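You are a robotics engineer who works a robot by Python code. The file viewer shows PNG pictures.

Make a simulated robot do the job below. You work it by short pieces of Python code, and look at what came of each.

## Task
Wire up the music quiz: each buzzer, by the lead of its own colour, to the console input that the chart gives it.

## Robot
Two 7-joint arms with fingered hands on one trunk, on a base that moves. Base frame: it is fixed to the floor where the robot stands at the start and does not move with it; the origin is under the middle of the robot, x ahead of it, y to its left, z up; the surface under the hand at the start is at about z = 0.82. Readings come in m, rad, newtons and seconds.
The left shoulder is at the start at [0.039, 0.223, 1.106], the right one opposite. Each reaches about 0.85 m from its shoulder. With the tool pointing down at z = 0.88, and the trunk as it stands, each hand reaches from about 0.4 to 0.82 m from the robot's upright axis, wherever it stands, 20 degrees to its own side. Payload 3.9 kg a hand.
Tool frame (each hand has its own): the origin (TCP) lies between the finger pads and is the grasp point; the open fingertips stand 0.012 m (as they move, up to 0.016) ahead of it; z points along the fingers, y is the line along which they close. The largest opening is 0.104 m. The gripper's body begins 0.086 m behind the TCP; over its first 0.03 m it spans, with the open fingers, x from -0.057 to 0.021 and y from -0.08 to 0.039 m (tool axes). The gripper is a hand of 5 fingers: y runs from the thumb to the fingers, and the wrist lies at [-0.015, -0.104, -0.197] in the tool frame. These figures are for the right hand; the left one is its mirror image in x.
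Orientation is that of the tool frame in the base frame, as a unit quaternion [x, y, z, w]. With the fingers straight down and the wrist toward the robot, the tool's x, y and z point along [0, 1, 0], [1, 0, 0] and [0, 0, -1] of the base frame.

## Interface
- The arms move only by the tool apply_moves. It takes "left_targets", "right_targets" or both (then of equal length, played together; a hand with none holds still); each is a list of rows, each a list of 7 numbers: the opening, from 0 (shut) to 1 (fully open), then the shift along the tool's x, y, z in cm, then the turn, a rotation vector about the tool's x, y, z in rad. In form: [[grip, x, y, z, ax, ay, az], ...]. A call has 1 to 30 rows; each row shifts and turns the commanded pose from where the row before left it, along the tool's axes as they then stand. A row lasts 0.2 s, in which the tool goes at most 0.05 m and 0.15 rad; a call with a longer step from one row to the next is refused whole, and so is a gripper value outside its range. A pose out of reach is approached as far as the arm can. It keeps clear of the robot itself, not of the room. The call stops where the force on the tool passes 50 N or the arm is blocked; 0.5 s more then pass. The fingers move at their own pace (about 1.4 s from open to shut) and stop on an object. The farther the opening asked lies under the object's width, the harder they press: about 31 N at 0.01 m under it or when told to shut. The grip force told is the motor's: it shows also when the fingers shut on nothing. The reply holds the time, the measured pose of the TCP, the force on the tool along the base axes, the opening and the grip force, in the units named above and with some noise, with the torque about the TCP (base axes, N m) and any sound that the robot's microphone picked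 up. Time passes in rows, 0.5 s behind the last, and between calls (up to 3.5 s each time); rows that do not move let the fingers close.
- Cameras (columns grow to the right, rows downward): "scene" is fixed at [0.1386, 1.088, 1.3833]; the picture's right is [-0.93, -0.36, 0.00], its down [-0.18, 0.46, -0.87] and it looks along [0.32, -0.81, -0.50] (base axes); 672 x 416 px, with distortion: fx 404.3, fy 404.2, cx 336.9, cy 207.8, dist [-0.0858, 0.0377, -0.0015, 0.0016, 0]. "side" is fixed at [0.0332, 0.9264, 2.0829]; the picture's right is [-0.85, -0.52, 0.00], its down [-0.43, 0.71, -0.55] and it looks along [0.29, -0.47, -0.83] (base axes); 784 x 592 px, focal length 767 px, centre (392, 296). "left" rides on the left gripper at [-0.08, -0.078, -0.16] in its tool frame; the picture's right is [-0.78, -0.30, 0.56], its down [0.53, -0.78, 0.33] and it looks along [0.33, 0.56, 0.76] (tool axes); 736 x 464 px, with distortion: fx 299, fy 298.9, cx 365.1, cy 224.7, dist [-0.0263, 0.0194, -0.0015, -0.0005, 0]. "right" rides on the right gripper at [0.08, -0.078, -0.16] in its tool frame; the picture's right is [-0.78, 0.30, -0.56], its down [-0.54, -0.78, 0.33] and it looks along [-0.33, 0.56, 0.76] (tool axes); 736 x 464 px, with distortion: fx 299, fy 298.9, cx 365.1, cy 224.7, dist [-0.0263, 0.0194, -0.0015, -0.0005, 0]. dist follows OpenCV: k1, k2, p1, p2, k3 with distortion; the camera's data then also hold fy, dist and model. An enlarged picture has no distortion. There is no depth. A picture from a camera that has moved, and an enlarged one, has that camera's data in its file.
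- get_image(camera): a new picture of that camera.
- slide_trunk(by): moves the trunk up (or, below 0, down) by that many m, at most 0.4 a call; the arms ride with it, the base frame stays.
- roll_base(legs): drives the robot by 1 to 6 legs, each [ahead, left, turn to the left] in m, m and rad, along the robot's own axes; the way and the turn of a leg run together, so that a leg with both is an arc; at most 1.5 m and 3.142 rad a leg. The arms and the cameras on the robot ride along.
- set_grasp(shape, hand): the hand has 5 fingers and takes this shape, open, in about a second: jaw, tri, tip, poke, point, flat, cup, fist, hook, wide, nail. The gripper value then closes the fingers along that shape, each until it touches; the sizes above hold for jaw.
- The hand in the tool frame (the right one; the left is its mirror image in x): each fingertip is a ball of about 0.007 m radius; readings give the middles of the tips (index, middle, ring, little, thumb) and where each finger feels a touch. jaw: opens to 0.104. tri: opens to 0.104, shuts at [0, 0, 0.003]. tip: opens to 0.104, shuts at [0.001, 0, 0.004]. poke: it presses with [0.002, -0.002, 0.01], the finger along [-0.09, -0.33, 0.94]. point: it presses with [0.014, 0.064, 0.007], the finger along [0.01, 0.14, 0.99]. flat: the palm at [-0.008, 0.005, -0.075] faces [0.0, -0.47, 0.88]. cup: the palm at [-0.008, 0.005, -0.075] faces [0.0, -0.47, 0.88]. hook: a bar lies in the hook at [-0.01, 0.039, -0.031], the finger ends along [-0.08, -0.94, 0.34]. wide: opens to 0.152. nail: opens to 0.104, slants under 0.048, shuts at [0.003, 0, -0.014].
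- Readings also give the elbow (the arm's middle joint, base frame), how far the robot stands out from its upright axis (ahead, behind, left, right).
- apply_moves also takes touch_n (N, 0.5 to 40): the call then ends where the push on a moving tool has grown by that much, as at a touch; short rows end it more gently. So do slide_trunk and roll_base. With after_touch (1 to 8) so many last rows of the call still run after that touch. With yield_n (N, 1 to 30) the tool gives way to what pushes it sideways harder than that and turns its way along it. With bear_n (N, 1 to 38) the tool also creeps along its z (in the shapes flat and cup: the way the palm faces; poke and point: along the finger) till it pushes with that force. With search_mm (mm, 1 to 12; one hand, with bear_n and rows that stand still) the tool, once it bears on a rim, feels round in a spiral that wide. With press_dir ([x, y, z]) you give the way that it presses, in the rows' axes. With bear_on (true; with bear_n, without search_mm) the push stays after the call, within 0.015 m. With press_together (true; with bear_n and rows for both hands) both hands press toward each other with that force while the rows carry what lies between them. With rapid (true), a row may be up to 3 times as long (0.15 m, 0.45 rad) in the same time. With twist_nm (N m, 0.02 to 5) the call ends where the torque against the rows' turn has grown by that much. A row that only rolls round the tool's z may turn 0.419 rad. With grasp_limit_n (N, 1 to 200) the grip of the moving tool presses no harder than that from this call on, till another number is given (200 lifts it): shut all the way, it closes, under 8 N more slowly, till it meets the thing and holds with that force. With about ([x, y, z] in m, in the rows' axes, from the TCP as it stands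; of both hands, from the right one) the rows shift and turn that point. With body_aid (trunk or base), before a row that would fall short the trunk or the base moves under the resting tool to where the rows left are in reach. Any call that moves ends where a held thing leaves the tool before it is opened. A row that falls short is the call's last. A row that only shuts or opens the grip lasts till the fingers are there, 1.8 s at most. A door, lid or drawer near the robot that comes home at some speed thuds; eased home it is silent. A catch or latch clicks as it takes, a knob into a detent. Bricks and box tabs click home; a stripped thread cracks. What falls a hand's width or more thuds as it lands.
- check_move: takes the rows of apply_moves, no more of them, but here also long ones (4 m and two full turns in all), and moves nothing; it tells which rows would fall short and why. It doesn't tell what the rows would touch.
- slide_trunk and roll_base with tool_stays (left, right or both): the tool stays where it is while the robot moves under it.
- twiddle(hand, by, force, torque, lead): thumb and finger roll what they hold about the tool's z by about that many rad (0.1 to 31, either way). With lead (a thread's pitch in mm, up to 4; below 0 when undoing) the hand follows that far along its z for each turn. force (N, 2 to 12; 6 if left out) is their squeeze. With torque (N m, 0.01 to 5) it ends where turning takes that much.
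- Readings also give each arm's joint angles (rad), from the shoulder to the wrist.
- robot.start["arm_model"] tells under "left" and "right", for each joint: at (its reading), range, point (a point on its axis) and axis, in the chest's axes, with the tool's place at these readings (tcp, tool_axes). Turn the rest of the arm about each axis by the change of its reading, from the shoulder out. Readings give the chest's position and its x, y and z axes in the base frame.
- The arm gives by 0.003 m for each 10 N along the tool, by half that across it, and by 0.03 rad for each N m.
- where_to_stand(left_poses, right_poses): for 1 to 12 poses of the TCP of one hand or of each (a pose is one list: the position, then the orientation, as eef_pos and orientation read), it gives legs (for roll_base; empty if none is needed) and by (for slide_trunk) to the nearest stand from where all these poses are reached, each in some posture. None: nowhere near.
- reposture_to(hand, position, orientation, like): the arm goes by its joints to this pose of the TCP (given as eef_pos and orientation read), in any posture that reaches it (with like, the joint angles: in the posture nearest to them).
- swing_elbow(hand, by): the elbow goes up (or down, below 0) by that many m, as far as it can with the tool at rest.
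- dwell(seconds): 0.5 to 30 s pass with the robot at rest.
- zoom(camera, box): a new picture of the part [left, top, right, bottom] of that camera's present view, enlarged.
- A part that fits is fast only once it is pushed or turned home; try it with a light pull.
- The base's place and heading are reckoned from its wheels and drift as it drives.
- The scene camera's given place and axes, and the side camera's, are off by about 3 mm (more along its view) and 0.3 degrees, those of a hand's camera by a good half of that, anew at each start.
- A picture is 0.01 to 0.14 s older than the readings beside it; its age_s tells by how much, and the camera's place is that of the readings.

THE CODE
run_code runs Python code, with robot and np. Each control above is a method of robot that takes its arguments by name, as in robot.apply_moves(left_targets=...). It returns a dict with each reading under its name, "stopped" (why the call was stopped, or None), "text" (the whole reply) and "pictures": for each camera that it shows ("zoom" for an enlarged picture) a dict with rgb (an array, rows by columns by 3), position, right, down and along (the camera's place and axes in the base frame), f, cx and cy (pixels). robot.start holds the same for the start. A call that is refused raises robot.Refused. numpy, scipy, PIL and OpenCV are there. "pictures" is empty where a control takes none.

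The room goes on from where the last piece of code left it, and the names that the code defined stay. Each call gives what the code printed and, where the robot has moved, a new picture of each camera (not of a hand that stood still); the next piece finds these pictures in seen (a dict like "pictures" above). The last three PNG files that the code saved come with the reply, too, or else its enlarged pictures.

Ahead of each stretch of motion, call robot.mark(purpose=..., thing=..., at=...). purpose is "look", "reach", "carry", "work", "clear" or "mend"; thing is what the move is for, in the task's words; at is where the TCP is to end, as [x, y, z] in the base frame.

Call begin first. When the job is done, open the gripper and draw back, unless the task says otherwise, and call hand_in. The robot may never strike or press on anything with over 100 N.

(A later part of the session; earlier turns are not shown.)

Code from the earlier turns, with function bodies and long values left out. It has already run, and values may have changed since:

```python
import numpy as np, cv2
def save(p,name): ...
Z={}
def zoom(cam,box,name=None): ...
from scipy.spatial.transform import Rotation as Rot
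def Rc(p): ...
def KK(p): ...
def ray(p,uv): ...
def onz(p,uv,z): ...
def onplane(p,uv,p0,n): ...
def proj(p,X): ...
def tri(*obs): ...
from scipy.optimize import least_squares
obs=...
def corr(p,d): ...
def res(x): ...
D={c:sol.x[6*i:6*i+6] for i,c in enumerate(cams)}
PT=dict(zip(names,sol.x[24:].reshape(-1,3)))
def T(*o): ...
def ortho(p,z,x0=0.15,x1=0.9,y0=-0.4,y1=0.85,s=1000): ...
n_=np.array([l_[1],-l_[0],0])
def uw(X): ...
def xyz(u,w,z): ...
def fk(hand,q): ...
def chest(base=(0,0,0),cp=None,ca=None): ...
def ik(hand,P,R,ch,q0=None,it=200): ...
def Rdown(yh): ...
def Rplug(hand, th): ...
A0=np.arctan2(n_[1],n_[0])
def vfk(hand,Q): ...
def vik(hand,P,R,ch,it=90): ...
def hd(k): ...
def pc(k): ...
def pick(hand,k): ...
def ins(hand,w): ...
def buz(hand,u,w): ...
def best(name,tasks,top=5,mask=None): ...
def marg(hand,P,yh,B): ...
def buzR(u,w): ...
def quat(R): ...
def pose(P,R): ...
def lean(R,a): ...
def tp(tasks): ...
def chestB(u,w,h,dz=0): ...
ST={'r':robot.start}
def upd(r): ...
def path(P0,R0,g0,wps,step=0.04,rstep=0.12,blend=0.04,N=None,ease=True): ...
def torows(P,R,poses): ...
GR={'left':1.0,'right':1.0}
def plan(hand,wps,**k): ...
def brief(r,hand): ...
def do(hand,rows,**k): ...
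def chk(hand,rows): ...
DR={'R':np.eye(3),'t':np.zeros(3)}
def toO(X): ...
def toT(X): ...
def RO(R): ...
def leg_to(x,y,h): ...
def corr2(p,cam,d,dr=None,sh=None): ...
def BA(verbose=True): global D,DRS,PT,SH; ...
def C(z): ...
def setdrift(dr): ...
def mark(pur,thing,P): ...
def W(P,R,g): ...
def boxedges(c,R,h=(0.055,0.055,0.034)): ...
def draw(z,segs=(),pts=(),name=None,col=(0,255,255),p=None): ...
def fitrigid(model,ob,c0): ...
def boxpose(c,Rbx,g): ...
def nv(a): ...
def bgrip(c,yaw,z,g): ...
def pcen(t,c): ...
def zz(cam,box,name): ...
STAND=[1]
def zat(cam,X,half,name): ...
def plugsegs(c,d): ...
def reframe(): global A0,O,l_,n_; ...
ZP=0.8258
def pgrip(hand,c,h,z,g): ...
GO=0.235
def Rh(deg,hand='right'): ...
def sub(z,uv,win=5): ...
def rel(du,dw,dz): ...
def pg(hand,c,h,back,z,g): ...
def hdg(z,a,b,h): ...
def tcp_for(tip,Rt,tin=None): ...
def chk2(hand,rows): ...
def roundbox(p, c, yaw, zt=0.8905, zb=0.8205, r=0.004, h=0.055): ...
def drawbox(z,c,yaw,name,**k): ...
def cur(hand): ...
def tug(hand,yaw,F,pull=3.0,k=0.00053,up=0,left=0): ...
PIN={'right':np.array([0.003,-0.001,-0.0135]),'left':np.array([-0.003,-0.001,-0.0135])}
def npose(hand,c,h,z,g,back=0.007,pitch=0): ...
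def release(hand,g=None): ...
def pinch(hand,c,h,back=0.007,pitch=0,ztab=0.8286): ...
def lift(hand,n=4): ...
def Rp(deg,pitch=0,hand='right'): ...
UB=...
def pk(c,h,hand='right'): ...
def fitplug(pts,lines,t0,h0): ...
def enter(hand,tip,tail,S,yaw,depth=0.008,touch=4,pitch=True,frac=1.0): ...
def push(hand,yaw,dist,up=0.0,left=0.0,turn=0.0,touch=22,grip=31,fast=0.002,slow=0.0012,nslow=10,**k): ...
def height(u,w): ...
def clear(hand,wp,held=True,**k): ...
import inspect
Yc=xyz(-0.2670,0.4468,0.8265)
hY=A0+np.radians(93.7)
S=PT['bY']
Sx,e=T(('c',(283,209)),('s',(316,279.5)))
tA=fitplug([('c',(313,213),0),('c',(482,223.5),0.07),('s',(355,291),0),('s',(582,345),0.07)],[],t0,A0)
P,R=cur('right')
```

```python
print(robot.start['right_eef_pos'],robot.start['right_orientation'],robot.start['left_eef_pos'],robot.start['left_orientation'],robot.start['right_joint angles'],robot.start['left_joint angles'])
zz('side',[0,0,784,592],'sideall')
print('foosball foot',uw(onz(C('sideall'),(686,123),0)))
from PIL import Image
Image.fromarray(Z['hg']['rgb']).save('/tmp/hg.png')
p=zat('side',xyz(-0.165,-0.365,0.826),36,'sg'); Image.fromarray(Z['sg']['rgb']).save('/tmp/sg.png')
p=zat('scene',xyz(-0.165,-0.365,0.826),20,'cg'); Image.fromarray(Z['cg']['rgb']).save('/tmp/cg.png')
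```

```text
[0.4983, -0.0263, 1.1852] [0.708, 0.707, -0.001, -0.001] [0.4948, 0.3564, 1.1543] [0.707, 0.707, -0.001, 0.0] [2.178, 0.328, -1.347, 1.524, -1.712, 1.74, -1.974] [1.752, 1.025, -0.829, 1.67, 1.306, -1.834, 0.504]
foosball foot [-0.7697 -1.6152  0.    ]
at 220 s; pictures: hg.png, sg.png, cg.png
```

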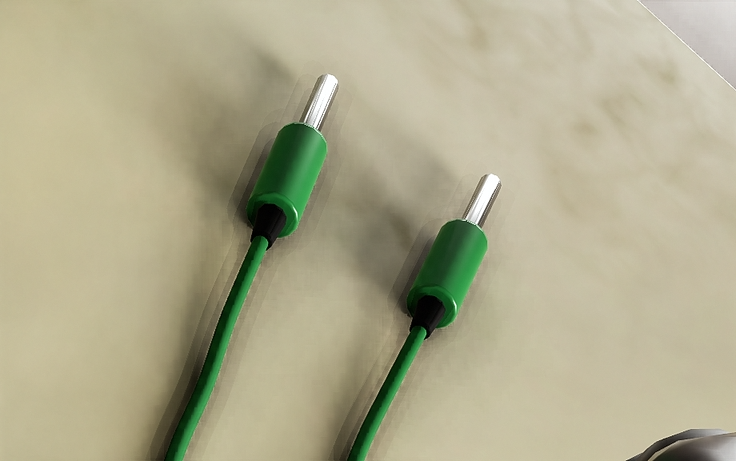

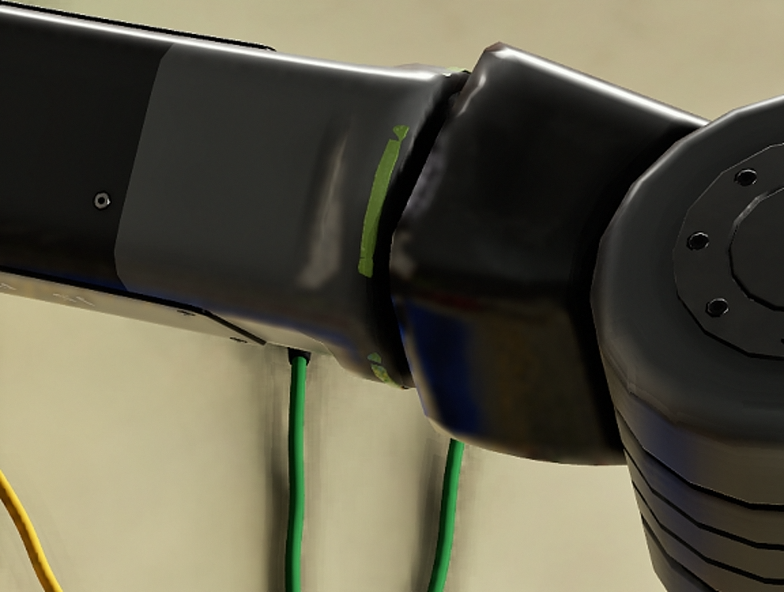

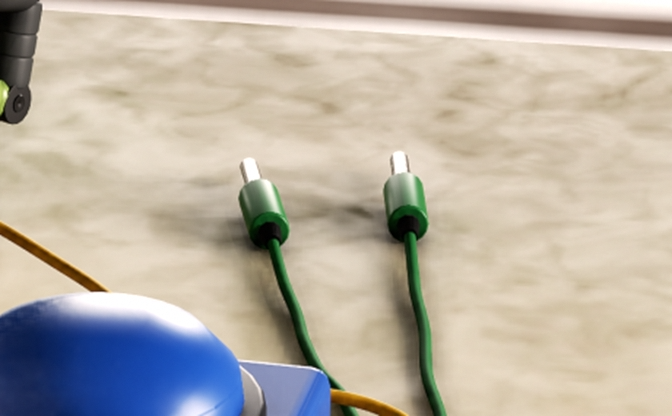

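```python
t1=onz(C('hg'),(329,78),ZP+0.0007); c1=onz(C('hg'),(259,241),ZP+0.0007)
t2=onz(C('hg'),(492,178),ZP+0.0007); c2=onz(C('hg'),(418,332),ZP+0.0007)
print(uw(t1),uw(c1),np.linalg.norm(t1-c1)); print(uw(t2),uw(c2),np.linalg.norm(t2-c2))
G1,hG1=pcen(t1,c1); G2,hG2=pcen(t2,c2); print(uw(G1),np.degrees(hG1-A0),uw(G2),np.degrees(hG2-A0))
tasks=pk(G2,hG2,'left')+pk(G1,hG1,'left')+ins('left',0.03)+ins('left',-0.432)
print(UB.min(0),UB.max(0),UB.shape)
best('all',tasks,top=12)
best('G2+in2',pk(G2,hG2,'left')+ins('left',0.03),top=6)
best('G1+bG',pk(G1,hG1,'left')+ins('left',-0.432),top=6)
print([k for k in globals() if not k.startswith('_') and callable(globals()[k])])
```

```text
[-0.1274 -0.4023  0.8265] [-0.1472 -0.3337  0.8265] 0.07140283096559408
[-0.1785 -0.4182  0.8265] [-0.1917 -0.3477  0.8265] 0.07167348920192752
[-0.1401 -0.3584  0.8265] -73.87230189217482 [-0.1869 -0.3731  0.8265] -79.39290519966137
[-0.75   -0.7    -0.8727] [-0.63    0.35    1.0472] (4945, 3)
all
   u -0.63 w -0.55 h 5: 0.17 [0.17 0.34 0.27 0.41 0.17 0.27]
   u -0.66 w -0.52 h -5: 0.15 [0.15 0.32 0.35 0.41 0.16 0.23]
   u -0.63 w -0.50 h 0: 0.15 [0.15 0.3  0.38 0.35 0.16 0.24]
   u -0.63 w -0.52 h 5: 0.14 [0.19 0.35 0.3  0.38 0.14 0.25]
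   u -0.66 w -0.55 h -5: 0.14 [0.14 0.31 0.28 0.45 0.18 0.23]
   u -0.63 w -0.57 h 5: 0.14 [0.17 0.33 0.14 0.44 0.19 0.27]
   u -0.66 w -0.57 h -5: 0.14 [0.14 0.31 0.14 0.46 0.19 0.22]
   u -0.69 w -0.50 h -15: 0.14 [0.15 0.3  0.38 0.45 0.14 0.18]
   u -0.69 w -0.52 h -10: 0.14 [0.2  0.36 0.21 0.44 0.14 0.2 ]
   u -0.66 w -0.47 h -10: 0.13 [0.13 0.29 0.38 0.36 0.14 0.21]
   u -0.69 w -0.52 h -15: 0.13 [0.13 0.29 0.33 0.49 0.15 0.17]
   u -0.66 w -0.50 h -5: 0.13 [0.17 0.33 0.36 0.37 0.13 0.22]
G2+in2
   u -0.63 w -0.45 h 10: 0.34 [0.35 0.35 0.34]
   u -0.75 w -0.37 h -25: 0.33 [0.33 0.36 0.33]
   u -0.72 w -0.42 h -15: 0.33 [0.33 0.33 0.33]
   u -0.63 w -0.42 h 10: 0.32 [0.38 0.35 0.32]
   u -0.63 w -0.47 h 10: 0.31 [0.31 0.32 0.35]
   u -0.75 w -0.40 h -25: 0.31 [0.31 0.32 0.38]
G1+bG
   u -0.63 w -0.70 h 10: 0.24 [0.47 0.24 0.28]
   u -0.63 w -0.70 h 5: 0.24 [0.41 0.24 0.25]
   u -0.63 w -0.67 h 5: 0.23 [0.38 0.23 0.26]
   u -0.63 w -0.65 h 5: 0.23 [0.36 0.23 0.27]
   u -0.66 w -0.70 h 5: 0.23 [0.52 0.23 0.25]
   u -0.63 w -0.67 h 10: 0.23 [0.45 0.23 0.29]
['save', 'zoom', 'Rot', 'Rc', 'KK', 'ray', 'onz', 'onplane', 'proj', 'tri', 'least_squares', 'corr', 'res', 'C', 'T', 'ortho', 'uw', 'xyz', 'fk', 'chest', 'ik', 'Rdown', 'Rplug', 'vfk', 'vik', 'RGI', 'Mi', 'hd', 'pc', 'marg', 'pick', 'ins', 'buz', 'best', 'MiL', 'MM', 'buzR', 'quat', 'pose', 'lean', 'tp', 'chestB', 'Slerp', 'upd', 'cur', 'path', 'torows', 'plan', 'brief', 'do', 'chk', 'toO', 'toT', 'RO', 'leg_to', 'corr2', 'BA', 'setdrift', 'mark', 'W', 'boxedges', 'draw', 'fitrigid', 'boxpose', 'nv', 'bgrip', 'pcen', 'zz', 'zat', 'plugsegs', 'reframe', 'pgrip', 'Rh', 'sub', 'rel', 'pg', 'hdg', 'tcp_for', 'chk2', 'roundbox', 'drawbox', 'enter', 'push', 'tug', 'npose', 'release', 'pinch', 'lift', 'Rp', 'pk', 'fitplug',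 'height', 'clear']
at 220 s; pictures: none, as the robot has not moved
```

```python
print(robot.start['stands out'])
b0=np.array([ST['r']['robot x, y, heading']])
print([np.round(marg(h,toO(P),yh,b0),2) for h,P,yh in ins('right',-0.272)+pk(Yc,hY)+ins('right',-0.03)+ins('right',-0.09)])
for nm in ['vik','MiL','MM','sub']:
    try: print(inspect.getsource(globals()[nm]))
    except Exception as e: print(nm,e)
am=robot.start['arm_model']['left']; print([j['range'] for j in am['joints']] if 'joints' in am else am)
```

```text
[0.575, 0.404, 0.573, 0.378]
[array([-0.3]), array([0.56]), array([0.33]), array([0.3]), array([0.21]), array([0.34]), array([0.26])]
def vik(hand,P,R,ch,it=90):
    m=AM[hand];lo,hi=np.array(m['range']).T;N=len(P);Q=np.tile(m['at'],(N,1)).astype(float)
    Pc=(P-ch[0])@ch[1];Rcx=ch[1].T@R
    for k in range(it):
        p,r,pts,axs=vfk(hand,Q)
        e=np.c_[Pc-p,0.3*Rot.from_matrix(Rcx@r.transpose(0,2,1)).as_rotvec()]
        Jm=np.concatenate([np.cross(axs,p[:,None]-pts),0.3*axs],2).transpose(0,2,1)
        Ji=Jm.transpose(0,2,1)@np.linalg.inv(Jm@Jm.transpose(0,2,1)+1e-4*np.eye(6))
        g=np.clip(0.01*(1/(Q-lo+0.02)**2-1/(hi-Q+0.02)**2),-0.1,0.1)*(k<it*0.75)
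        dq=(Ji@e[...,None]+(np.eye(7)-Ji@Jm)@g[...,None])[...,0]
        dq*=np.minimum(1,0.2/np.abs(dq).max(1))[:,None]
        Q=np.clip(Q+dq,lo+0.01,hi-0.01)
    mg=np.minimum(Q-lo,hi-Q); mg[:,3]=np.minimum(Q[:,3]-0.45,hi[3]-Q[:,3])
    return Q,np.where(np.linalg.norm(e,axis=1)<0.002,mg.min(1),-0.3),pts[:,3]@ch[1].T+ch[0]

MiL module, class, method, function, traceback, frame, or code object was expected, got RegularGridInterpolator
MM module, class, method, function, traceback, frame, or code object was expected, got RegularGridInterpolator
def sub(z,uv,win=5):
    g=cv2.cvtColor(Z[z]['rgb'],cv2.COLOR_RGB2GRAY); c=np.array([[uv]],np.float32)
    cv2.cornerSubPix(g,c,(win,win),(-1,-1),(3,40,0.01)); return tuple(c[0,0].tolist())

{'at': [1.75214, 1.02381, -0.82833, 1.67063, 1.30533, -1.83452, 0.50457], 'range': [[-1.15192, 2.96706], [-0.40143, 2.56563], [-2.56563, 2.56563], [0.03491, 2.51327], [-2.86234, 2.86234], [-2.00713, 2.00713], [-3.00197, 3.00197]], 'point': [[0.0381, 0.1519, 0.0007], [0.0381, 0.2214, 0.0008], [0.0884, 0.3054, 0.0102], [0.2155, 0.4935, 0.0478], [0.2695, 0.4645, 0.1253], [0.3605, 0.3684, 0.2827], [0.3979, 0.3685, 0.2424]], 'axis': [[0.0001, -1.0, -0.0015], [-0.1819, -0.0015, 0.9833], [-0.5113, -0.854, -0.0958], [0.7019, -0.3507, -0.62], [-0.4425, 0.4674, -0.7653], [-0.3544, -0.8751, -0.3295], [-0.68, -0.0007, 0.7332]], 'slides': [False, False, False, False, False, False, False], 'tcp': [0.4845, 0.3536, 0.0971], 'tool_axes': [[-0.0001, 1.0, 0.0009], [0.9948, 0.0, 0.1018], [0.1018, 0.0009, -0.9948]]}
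at 220 s; pictures: none, as the robot has not moved
```

```python
def Rz(a): return Rot.from_euler('z',a).as_matrix()
def emu(st,P,R):
    """true pose seen from stand st=(u,w,h_deg true) -> odom pose at present stand"""
    B=xyz(st[0],st[1],0); Q=Rz(np.radians(st[2])); x0,y0,h0=ST['r']['robot x, y, heading']; Q0=Rz(h0)
    return Q0@Q.T@(P-B)+[x0,y0,0],Q0@Q.T@R
tipL=np.array([-0.056,-0.001,-0.0135])
def npT(c,h,z,back=0.008):
    R=Rplug('left',h); return c*np.array([1,1,0])-back*nv(h)+[0,0,z]-R@PIN['left'],R
RL=lambda d,p=0: Rp(d,p,'left')
S2=PT['j2']; SG=PT['bG']; print(uw(S2),uw(SG))
seq=[npT(G2,hG2,0.92),npT(G2,hG2,0.826),npT(G2,hG2,0.88),
     (xyz(-0.25,-0.2,0.91),RL(-45)),(xyz(-0.26,-0.05,0.91),RL(-20)),(xyz(-0.2,0.06,0.91),RL(-10)),(xyz(-0.09,0.06,0.9),RL(0)),
     (tcp_for(S2-0.01*n_,RL(0),tipL),RL(0)),(tcp_for(S2+0.04*n_,RL(0),tipL),RL(0)),(xyz(-0.06,0.03,0.95),RL(0)),(xyz(-0.13,-0.15,0.97),RL(-35)),
     npT(G1,hG1,0.9),npT(G1,hG1,0.826),npT(G1,hG1,0.86),(xyz(-0.12,-0.41,0.86),RL(-30)),(tcp_for(SG-0.01*n_,RL(0),tipL),RL(0)),(tcp_for(SG+0.04*n_,RL(0),tipL),RL(0)),(xyz(-0.06,-0.432,0.92),RL(0))]
P,R=cur('left')
for st in [(-0.69,-0.51,-10),(-0.69,-0.55,-10),(-0.69,-0.47,-10),(-0.69,-0.52,-15),(-0.69,-0.52,-5),(-0.72,-0.5,-15)]:
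    ps=[emu(st,*s)+(0.2,) for s in seq]
    t=robot.check_move(left_targets=torows(P,R,ps))['text'].split('\n')[0]
    print(st,t[:330])
```

```text
[-0.      0.0301  0.8611] [-0.0001 -0.43    0.8611]
(-0.69, -0.51, -10) every row is in reach
(-0.69, -0.55, -10) every row is in reach
(-0.69, -0.47, -10) every row is in reach
(-0.69, -0.52, -15) every row is in reach
(-0.69, -0.52, -5) every row is in reach
(-0.72, -0.5, -15) every row is in reach
at 220 s; pictures: scene, side
```

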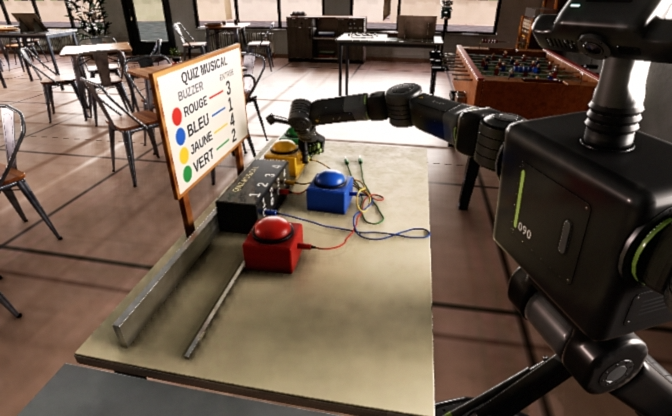

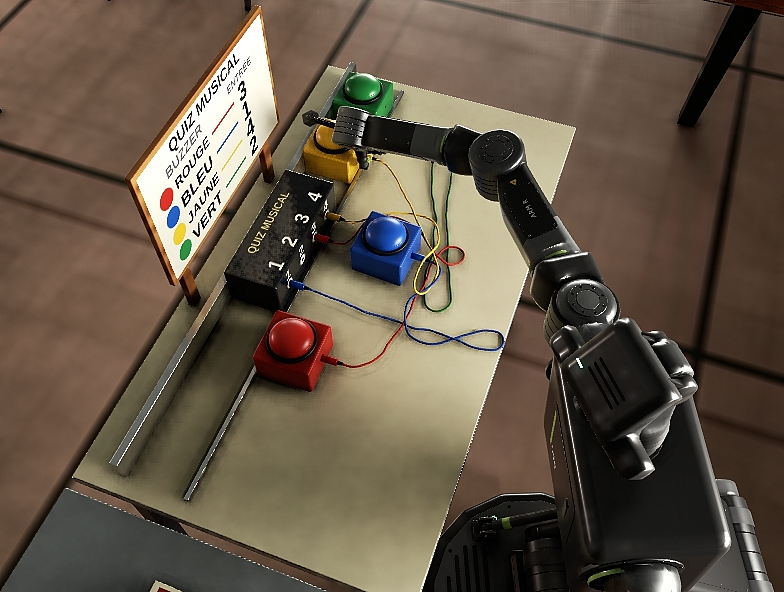

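```python
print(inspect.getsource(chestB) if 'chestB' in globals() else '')
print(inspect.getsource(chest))
def simseq(st,seq):
    ch=(np.array(robot.start['chest position']),np.array(robot.start['chest axes']).T)
    B=xyz(st[0],st[1],0); Q=Rz(np.radians(st[2]))
    Pq=np.array([Q.T@(s[0]-B) for s in seq]); Rq=np.array([Q.T@s[1] for s in seq])
    q,m,el=vik('left',Pq,Rq,ch); return q,m,np.array([uw(Q@e+B) for e in el])
for st in [(-0.69,-0.51,-10),(-0.70,-0.53,-10),(-0.69,-0.55,-8),(-0.72,-0.52,-15)]:
    q,m,el=simseq(st,seq); print(st,np.round(m,2))
q,m,el=simseq((-0.695,-0.52,-10),seq); print(np.c_[np.round(q,2),np.round(el,2)])
x0,y0,h0=ST['r']['robot x, y, heading']; Q0=Rz(h0); B0=np.array([x0,y0,0])
P,R=cur('right'); print(Q0.T@(P-B0))
for pr,yh in [((0.30,-0.50,1.03),-70),((0.30,-0.48,1.05),-45),((0.33,-0.45,1.03),-60)]:
    wp=[(P+rel(-0.012,0,0.05),R,GO),(P+rel(-0.06,0.03,0.13),R,GO),(Q0@np.array(pr)+B0,Q0@Rdown(np.radians(yh)),0.5)]
    print(uw(toT(wp[-1][0]))); chk2('right',plan('right',wp,step=0.04))
```

```text
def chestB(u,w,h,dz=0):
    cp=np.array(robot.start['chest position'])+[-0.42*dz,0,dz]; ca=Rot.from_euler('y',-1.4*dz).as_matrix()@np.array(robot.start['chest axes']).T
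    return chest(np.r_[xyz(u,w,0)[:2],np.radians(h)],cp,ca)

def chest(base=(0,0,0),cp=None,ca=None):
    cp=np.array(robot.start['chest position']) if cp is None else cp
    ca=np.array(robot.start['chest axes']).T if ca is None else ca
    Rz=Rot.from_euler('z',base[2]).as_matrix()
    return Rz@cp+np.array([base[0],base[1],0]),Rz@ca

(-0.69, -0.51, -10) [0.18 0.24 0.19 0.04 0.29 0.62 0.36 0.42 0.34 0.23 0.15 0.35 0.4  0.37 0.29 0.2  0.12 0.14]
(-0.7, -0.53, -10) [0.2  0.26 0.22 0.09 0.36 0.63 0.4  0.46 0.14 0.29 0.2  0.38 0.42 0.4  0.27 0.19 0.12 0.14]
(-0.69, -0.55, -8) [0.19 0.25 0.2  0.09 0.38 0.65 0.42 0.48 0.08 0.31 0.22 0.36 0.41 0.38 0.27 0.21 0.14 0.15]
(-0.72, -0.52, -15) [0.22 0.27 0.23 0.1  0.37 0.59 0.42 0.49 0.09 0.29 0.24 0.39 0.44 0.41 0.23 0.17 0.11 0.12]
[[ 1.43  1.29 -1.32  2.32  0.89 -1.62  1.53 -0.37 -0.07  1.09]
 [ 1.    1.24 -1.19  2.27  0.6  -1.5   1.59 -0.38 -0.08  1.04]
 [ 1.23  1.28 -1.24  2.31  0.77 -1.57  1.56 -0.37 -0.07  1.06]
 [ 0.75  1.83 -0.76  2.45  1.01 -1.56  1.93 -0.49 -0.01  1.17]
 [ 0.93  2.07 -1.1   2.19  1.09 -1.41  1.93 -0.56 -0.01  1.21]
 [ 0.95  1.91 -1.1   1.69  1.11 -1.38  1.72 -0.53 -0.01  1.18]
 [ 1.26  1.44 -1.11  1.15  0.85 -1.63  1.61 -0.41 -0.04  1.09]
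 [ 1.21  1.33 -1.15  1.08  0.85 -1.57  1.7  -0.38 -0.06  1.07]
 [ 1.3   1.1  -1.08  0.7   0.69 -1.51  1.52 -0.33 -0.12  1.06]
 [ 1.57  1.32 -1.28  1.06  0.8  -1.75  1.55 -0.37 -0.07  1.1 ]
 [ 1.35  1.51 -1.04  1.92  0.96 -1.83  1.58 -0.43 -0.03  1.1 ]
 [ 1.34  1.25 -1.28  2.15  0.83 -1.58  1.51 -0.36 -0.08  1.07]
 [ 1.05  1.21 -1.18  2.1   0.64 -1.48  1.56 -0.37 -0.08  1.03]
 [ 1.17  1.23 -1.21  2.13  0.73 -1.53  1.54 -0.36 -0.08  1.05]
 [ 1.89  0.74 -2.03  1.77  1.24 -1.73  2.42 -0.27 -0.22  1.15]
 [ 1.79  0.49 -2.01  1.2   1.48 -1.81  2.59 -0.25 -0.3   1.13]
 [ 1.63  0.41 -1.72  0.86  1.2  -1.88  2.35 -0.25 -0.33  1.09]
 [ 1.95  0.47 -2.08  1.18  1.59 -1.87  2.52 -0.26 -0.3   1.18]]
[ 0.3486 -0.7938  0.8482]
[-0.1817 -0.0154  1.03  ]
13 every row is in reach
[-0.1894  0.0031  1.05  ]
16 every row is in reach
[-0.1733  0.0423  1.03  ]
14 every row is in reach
at 220 s; pictures: scene, side
```

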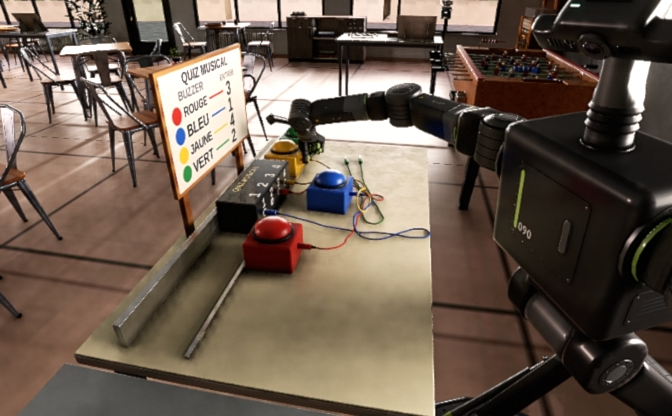

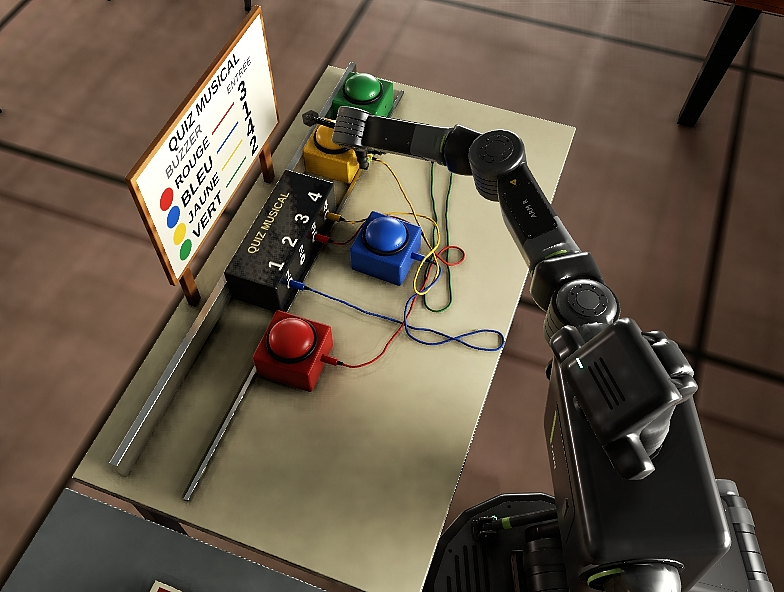

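```python
P,R,rr=release('right')
Pp=Q0@np.array((0.30,-0.50,1.03))+B0
wp=[(P+rel(-0.008,0,0.045),R,GO),(P+rel(-0.06,0.03,0.125),R,GO),(Pp,Q0@Rdown(np.radians(-70)),0.5)]
mark('clear','yellow lead',Pp)
rows=rr+plan('right',wp,step=0.04); clear('right',wp,held=False)
r=do('right',rows)
zat('scene',S-0.025*n_,25,'c'); zat('side',S-0.025*n_,40,'s'); zat('side',xyz(-0.165,-0.365,0.826),36,'sg')
```

```text
clearance (np.float64(0.0313), 5, array([-0.002, -0.319,  0.921]))
right t 224.4 stop None pos [0.4757 0.1865 1.0302] uwz [-0.1831 -0.0182  1.0302] F [-0.3, -0.4, 0.1] Tq [-0.02, -0.01, -0.02] w 0.052 gf 0.1 q [1.691, 1.719, -1.108, 2.253, -1.955, 2.012, -1.613]
   > right joints allow a turn about the tool's z of: [0.0, -1.047]
at 224 s; pictures: scene, right, side, 602_zoom.png, 604_zoom.png, 606_zoom.png
```

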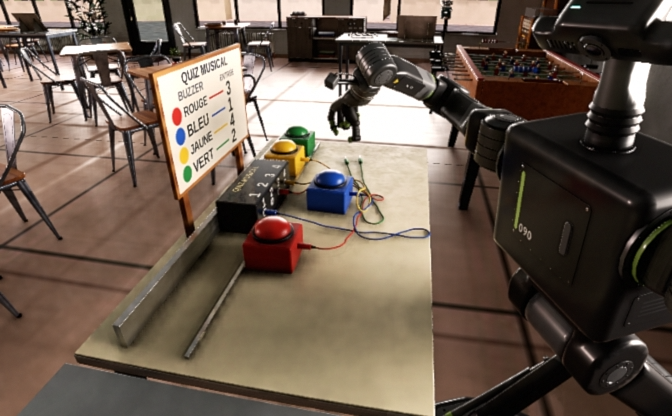

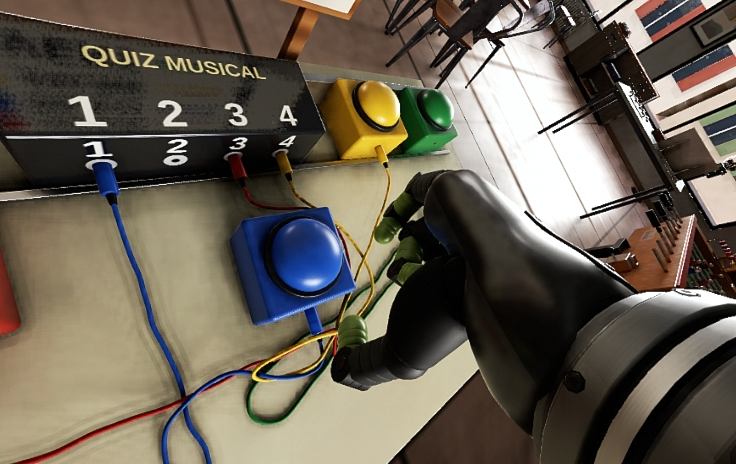

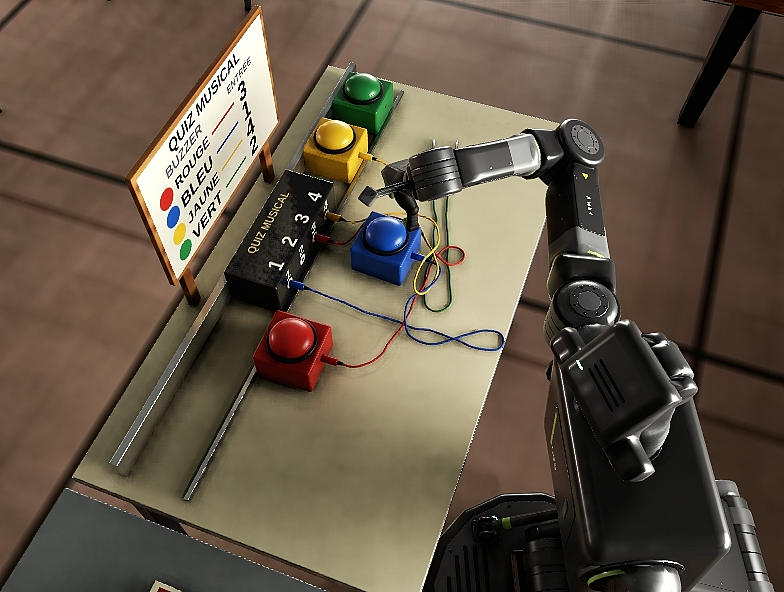

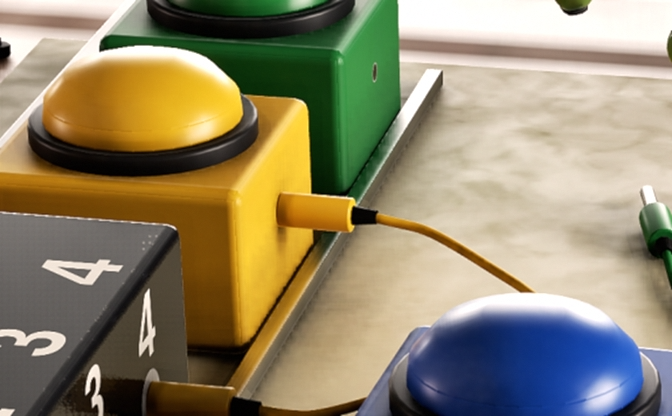

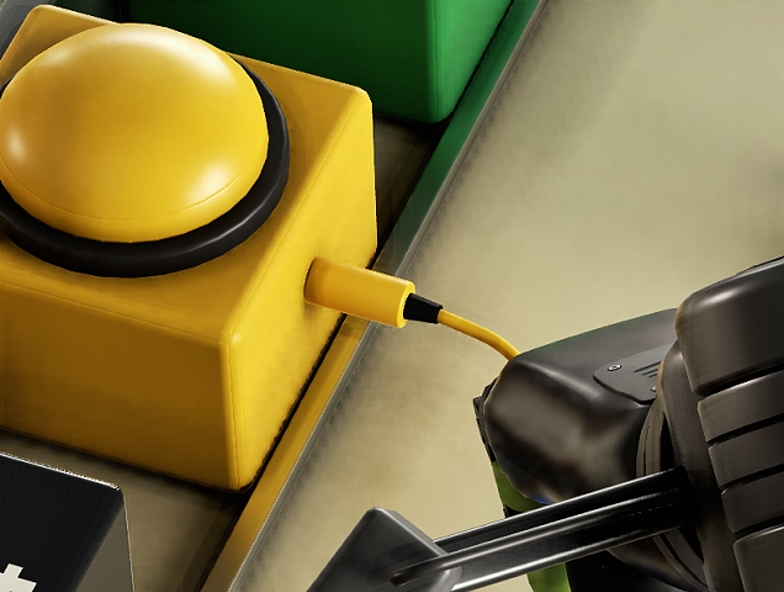

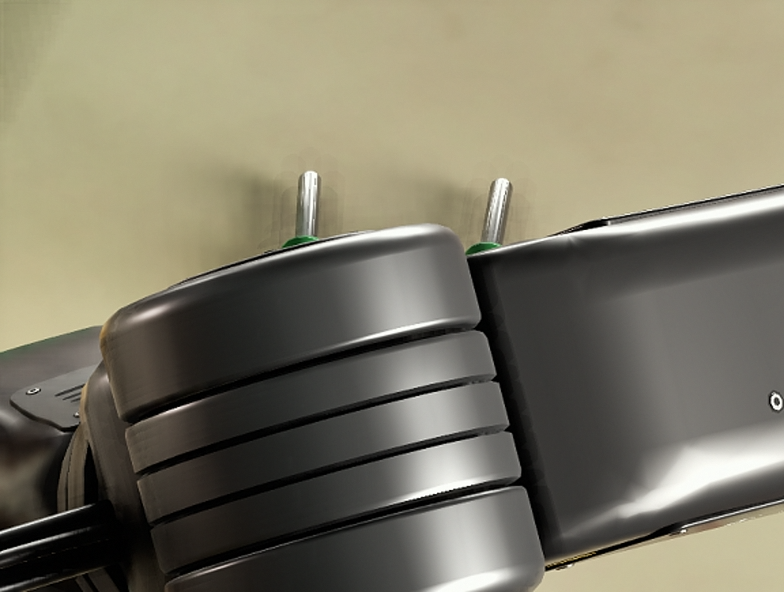

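```python
def leg2(a,b):
    th=b[2]-a[2]; d=Rot.from_euler('z',-a[2]).apply([b[0]-a[0],b[1]-a[1],0])[:2]
    V=np.array([[np.sin(th),-(1-np.cos(th))],[1-np.cos(th),np.sin(th)]])/th
    v=np.linalg.solve(V,d); return [float(v[0]),float(v[1]),float(th)]
dh=np.arctan2(DR['R'][1,0],DR['R'][0,0])
a=ST['r']['robot x, y, heading']
m_=list(toO(xyz(-0.705,-0.07,0))[:2])+[np.radians(6)+dh]
e_=list(toO(xyz(-0.70,-0.525,0))[:2])+[np.radians(-10)+dh]
legs=[leg2(a,m_),leg2(m_,e_)]; print(legs,ST['r']['stands out'])
mark('reach','green lead',toO(npT(G2,hG2,0.83)[0]))
r=upd(robot.roll_base(legs=legs)); print(r['stopped'],r['robot x, y, heading'],e_); brief(r,'left'); print(r['stands out'],r['chest position'])
STAND[0]=2
```

```text
[[-0.11571211154416769, -0.3913704545159474, -0.4780846205733564], [0.10654339380462274, -0.44390233528351786, -0.2792526803190927]] [0.334, 0.407, 0.65, 0.618]
None [0.0557, -0.4257, -0.188] [np.float64(0.07153455220265058), np.float64(-0.4140291541072822), np.float64(-0.16133730089244913)]
left t 229.5 stop None pos [0.4236 0.0853 1.1003] uwz [-0.2546 -0.1068  1.1003] F [0.2, -0.3, -1.2] Tq [-0.01, -0.01, -0.04] w 0.1037 gf 0.1 q [1.646, 1.904, -0.855, 2.028, 1.34, -1.801, 0.866]
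[0.334, 0.407, 0.651, 0.616] [0.0538, -0.4231, 1.1081]
at 230 s; pictures: scene, right, left, side
```

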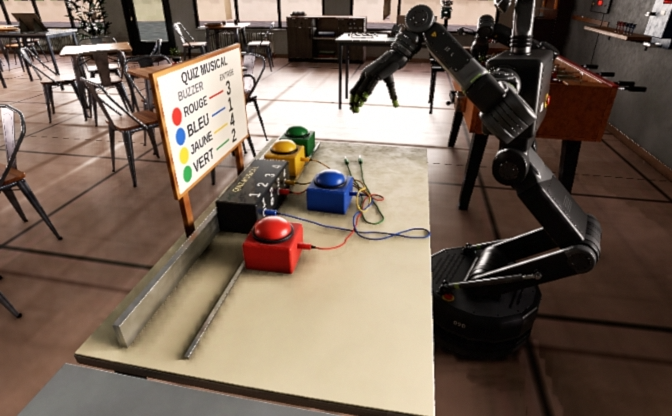

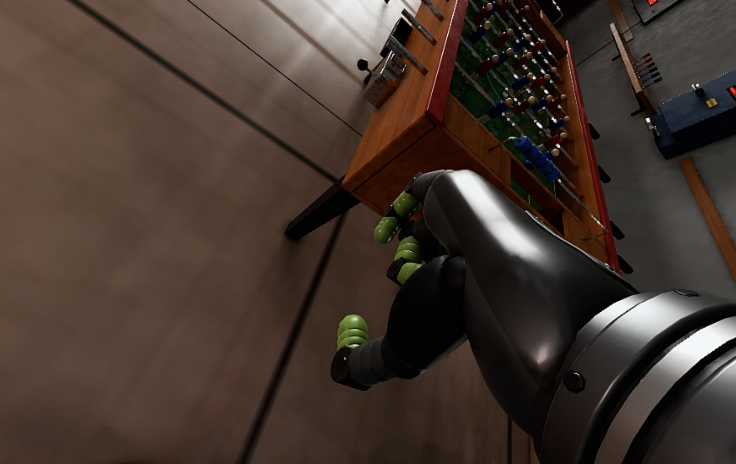

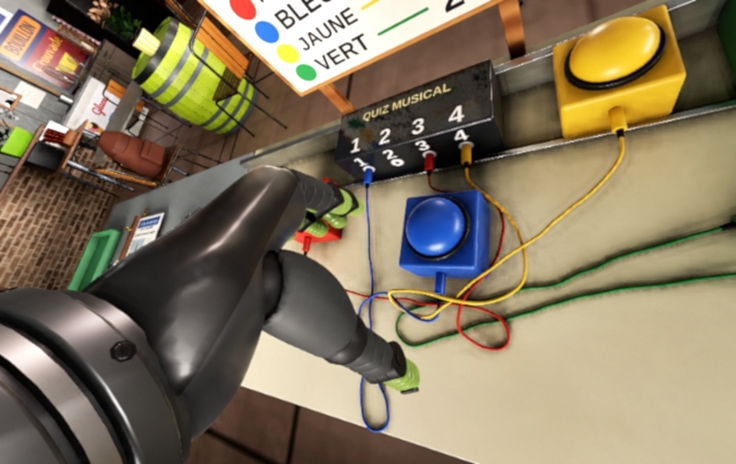

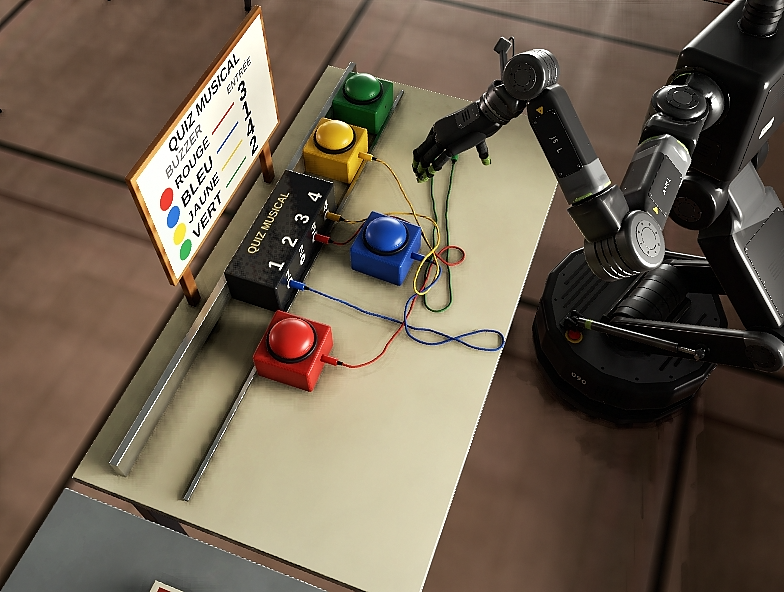

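```python
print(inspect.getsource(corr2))
for n in obs: print(n,np.round(uw(PT[n]),4),[z for z,_ in obs[n]])
print(D)
zz('left',[320,60,520,186],'L2a'); zz('left',[530,0,736,130+30],'L2b'); zz('left',[380,170,540,320],'L2c')
```

```text
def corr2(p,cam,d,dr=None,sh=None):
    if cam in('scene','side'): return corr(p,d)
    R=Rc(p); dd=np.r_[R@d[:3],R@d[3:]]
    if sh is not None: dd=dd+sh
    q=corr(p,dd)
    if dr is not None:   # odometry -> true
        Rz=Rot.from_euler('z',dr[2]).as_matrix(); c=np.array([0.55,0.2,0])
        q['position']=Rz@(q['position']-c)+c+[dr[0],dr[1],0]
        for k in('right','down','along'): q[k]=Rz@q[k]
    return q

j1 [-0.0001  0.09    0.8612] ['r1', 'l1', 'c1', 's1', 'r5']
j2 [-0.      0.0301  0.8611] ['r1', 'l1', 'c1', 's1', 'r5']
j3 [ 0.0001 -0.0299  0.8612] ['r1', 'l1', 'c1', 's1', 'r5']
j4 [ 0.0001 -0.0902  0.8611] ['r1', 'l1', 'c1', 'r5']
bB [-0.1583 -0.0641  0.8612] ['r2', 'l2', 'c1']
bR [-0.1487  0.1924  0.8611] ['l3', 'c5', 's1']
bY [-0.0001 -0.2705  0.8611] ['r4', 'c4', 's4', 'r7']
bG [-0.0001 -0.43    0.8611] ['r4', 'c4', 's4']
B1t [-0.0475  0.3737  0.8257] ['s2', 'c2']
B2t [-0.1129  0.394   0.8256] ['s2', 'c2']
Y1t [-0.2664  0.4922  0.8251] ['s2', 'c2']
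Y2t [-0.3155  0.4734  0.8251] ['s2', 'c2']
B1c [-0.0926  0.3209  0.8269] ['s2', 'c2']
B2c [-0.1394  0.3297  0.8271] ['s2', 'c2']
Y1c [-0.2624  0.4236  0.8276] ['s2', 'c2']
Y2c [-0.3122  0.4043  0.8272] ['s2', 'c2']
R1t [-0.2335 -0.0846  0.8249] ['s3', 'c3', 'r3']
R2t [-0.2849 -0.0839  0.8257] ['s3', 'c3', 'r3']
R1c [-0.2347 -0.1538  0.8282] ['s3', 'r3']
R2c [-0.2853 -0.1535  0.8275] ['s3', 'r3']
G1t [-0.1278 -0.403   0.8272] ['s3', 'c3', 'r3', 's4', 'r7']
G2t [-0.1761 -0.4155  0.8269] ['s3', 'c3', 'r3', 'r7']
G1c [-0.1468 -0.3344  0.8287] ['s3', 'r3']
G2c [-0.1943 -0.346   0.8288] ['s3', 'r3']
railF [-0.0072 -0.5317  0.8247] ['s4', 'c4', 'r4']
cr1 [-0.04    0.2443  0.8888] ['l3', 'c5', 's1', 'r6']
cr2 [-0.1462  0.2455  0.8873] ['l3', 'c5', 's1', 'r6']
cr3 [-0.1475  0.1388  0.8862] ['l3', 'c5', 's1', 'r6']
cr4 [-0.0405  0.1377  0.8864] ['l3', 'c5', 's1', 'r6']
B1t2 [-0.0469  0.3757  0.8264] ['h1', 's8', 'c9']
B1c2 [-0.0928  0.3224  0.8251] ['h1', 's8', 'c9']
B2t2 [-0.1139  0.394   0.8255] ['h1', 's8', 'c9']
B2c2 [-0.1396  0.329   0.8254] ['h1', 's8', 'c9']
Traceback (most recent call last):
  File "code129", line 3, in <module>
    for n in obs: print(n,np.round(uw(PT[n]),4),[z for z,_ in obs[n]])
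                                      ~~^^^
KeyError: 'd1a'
at 230 s; pictures: none, as the robot has not moved
```

```python
print([n for n in obs if n not in PT],{k:np.round(v,4) for k,v in D.items()})
zz('left',[340,100,500,201],'L2a'); zz('left',[560,70,700,158],'L2b'); zz('left',[370,240,530,341],'L2c')
```

```text
['d1a', 'd1b'] {'scene': array([ 0.0014, -0.0006, -0.0007, -0.0077, -0.0004, -0.0021]), 'side': array([-0.0003,  0.0008, -0.0005,  0.0019, -0.0004, -0.0002]), 'left': array([-0.0008,  0.0007,  0.0009, -0.004 , -0.002 , -0.0009]), 'right': array([-0.0007,  0.0002, -0.0016, -0.0002, -0.0008,  0.0001])}
at 230 s; pictures: 610_zoom.png, 611_zoom.png, 612_zoom.png
```

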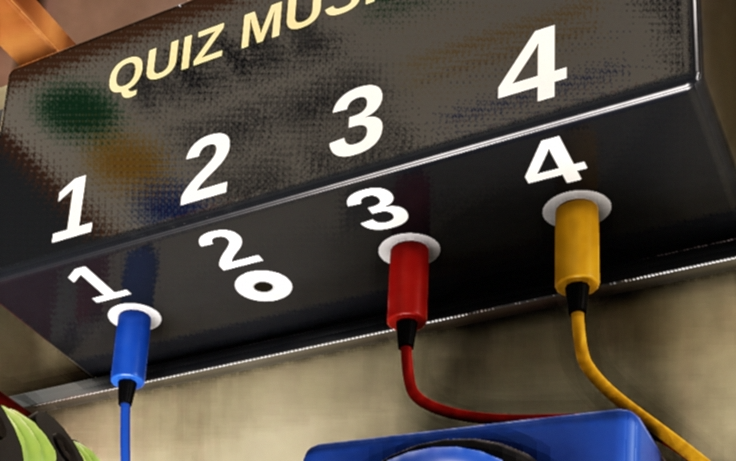

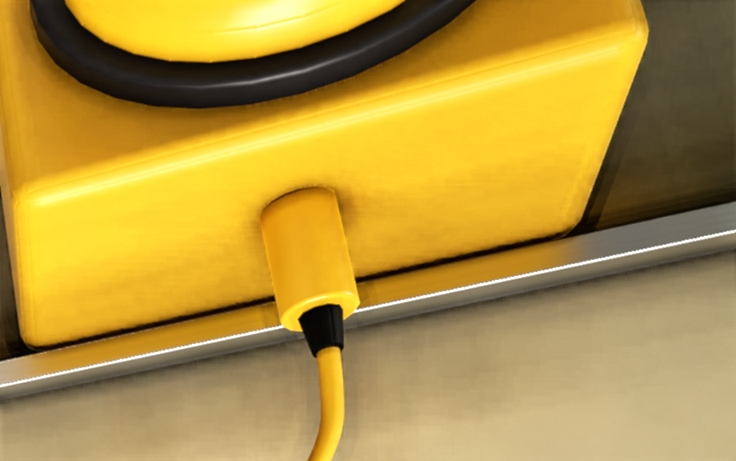

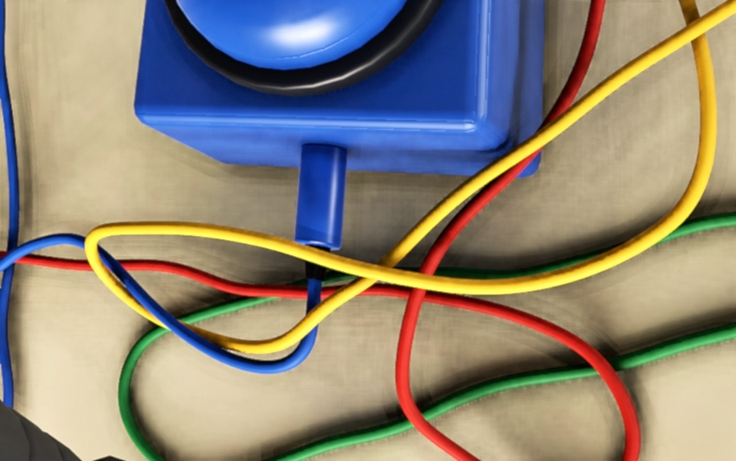

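```python
LM=[('L2a',(263,285.5),PT['j2']),('L2a',(134,317),PT['j1']),('L2a',(409,249),PT['j3']),('L2a',(577,208.5),PT['j4']),
    ('L2a',(125.5,402),PT['j1']-0.0395*n_),('L2a',(405.5,346),PT['j3']-0.0395*n_),('L2a',(578,311),PT['j4']-0.0395*n_),('L2b',(329,350),Sx-0.039*n_)]
def fitdrift(LM,dr0,cam='left'):
    def res(x): return np.concatenate([proj(corr2(Z[z],cam,D[cam],x),X)-uv for z,uv,X in LM])
    s=least_squares(res,dr0,x_scale=[1e-3,1e-3,1e-2]); print(s.x[:2]*1e3,np.degrees(s.x[2]),np.round(s.fun.reshape(-1,2),1).tolist()); return s.x
DRS[2]=fitdrift(LM,DRS[1]); setdrift(DRS[2])
x0,y0,h0=ST['r']['robot x, y, heading']; print('base',uw(toT([x0,y0,0])),np.degrees(h0+DRS[2][2]))
zat('scene',xyz(-0.165,-0.365,0.826),20,'cg')
print(proj(C('cg'),[t1,c1,t2,c2]))
```

```text
[ 0.5362 -1.6595] -0.16021597162989684 [[2.9, 0.3], [3.8, -0.5], [2.1, 1.6], [1.3, 2.0], [1.7, -0.3], [1.0, -0.2], [0.3, 0.7], [-5.1, -0.8]]
base [-0.712  -0.5296  0.    ] -10.931822520089375
[[248.0914 161.4647]
 [273.0679 242.4634]
 [399.0479 154.8254]
 [410.2663 235.8991]]
at 230 s; pictures: 614_zoom.png
```

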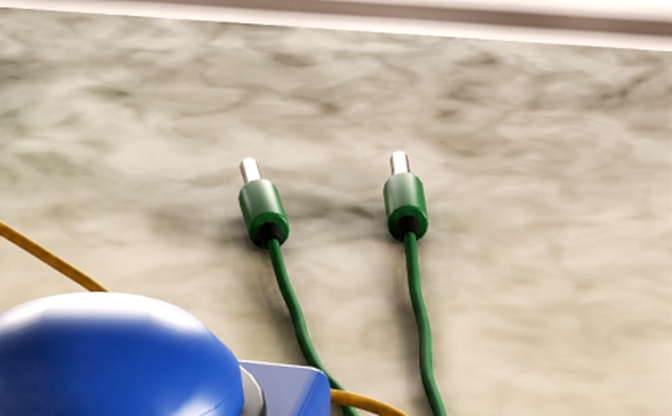

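```python
P,R=cur('left'); print(uw(toT(P)),np.degrees(np.arctan2(R[1,1],R[0,1])),np.degrees(hG2)+90, R[:,2])
wp=[npose('left',G2,hG2,0.90,GO,0.008),npose('left',G2,hG2,0.85,GO,0.008)]
GR['left']=1.0
rows=plan('left',wp,step=0.04); chk2('left',rows); clear('left',wp,held=False)
st=(-0.712,-0.5296,-10.93)
ps=[W(s[0],s[1],0.2) for s in seq]
print(robot.check_move(left_targets=torows(P,R,ps))['text'].split('\n')[0])
q,m,el=simseq(st,seq); print(np.round(m,2))
```

```text
[-0.2554 -0.0991  1.1007] 39.4350259203088 21.47406343240786 [ 0.0084 -0.0041 -1.    ]
12 every row is in reach
clearance (np.float64(0.2205), 4, array([-0.19 , -0.113,  1.111]))
every row is in reach
[ 0.24  0.29  0.25  0.12  0.39  0.63  0.41  0.47 -0.    0.31  0.21  0.41  0.46  0.43  0.27  0.18  0.11  0.13]
at 230 s; pictures: scene, side
```

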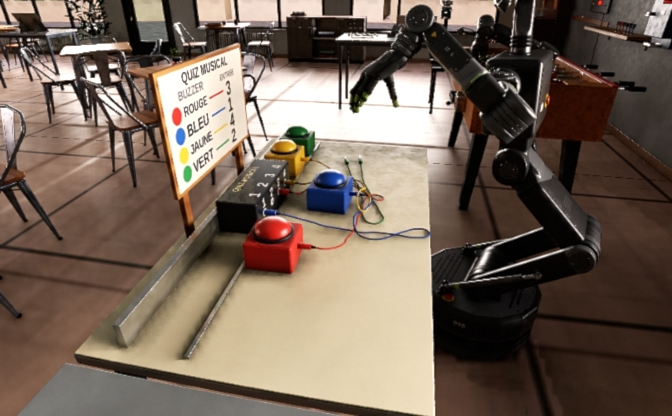

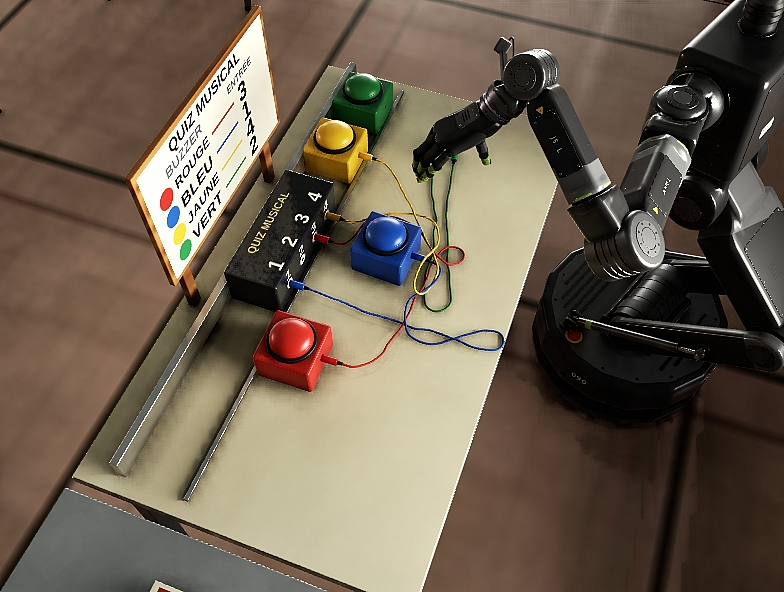

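```python
mark('reach','green lead',npose('left',G2,hG2,0.83,GO,0.008)[0])
r=upd(robot.set_grasp(shape='nail',hand='left')); GR['left']=1.0
wp=[npose('left',G2,hG2,0.90,GO,0.008),npose('left',G2,hG2,0.85,GO,0.008)]
rows=plan('left',wp,step=0.04)
r=do('left',rows)
zat('left',G2,75,'h'); zat('scene',xyz(-0.175,-0.365,0.835),24,'c')
```

```text
left t 234.1 stop None pos [ 0.5409 -0.1584  0.8342] uwz [-0.1846 -0.36    0.8342] F [-0.2, 0.6, 0.1] Tq [-0.01, -0.01, -0.02] w 0.0237 gf 0.1 q [1.248, 1.316, -1.361, 2.234, 0.719, -1.443, 1.555]
   > left joints allow a turn about the tool's z of: [4.189, -1.571]
at 234 s; pictures: scene, left, side, 625_zoom.png, 627_zoom.png
```

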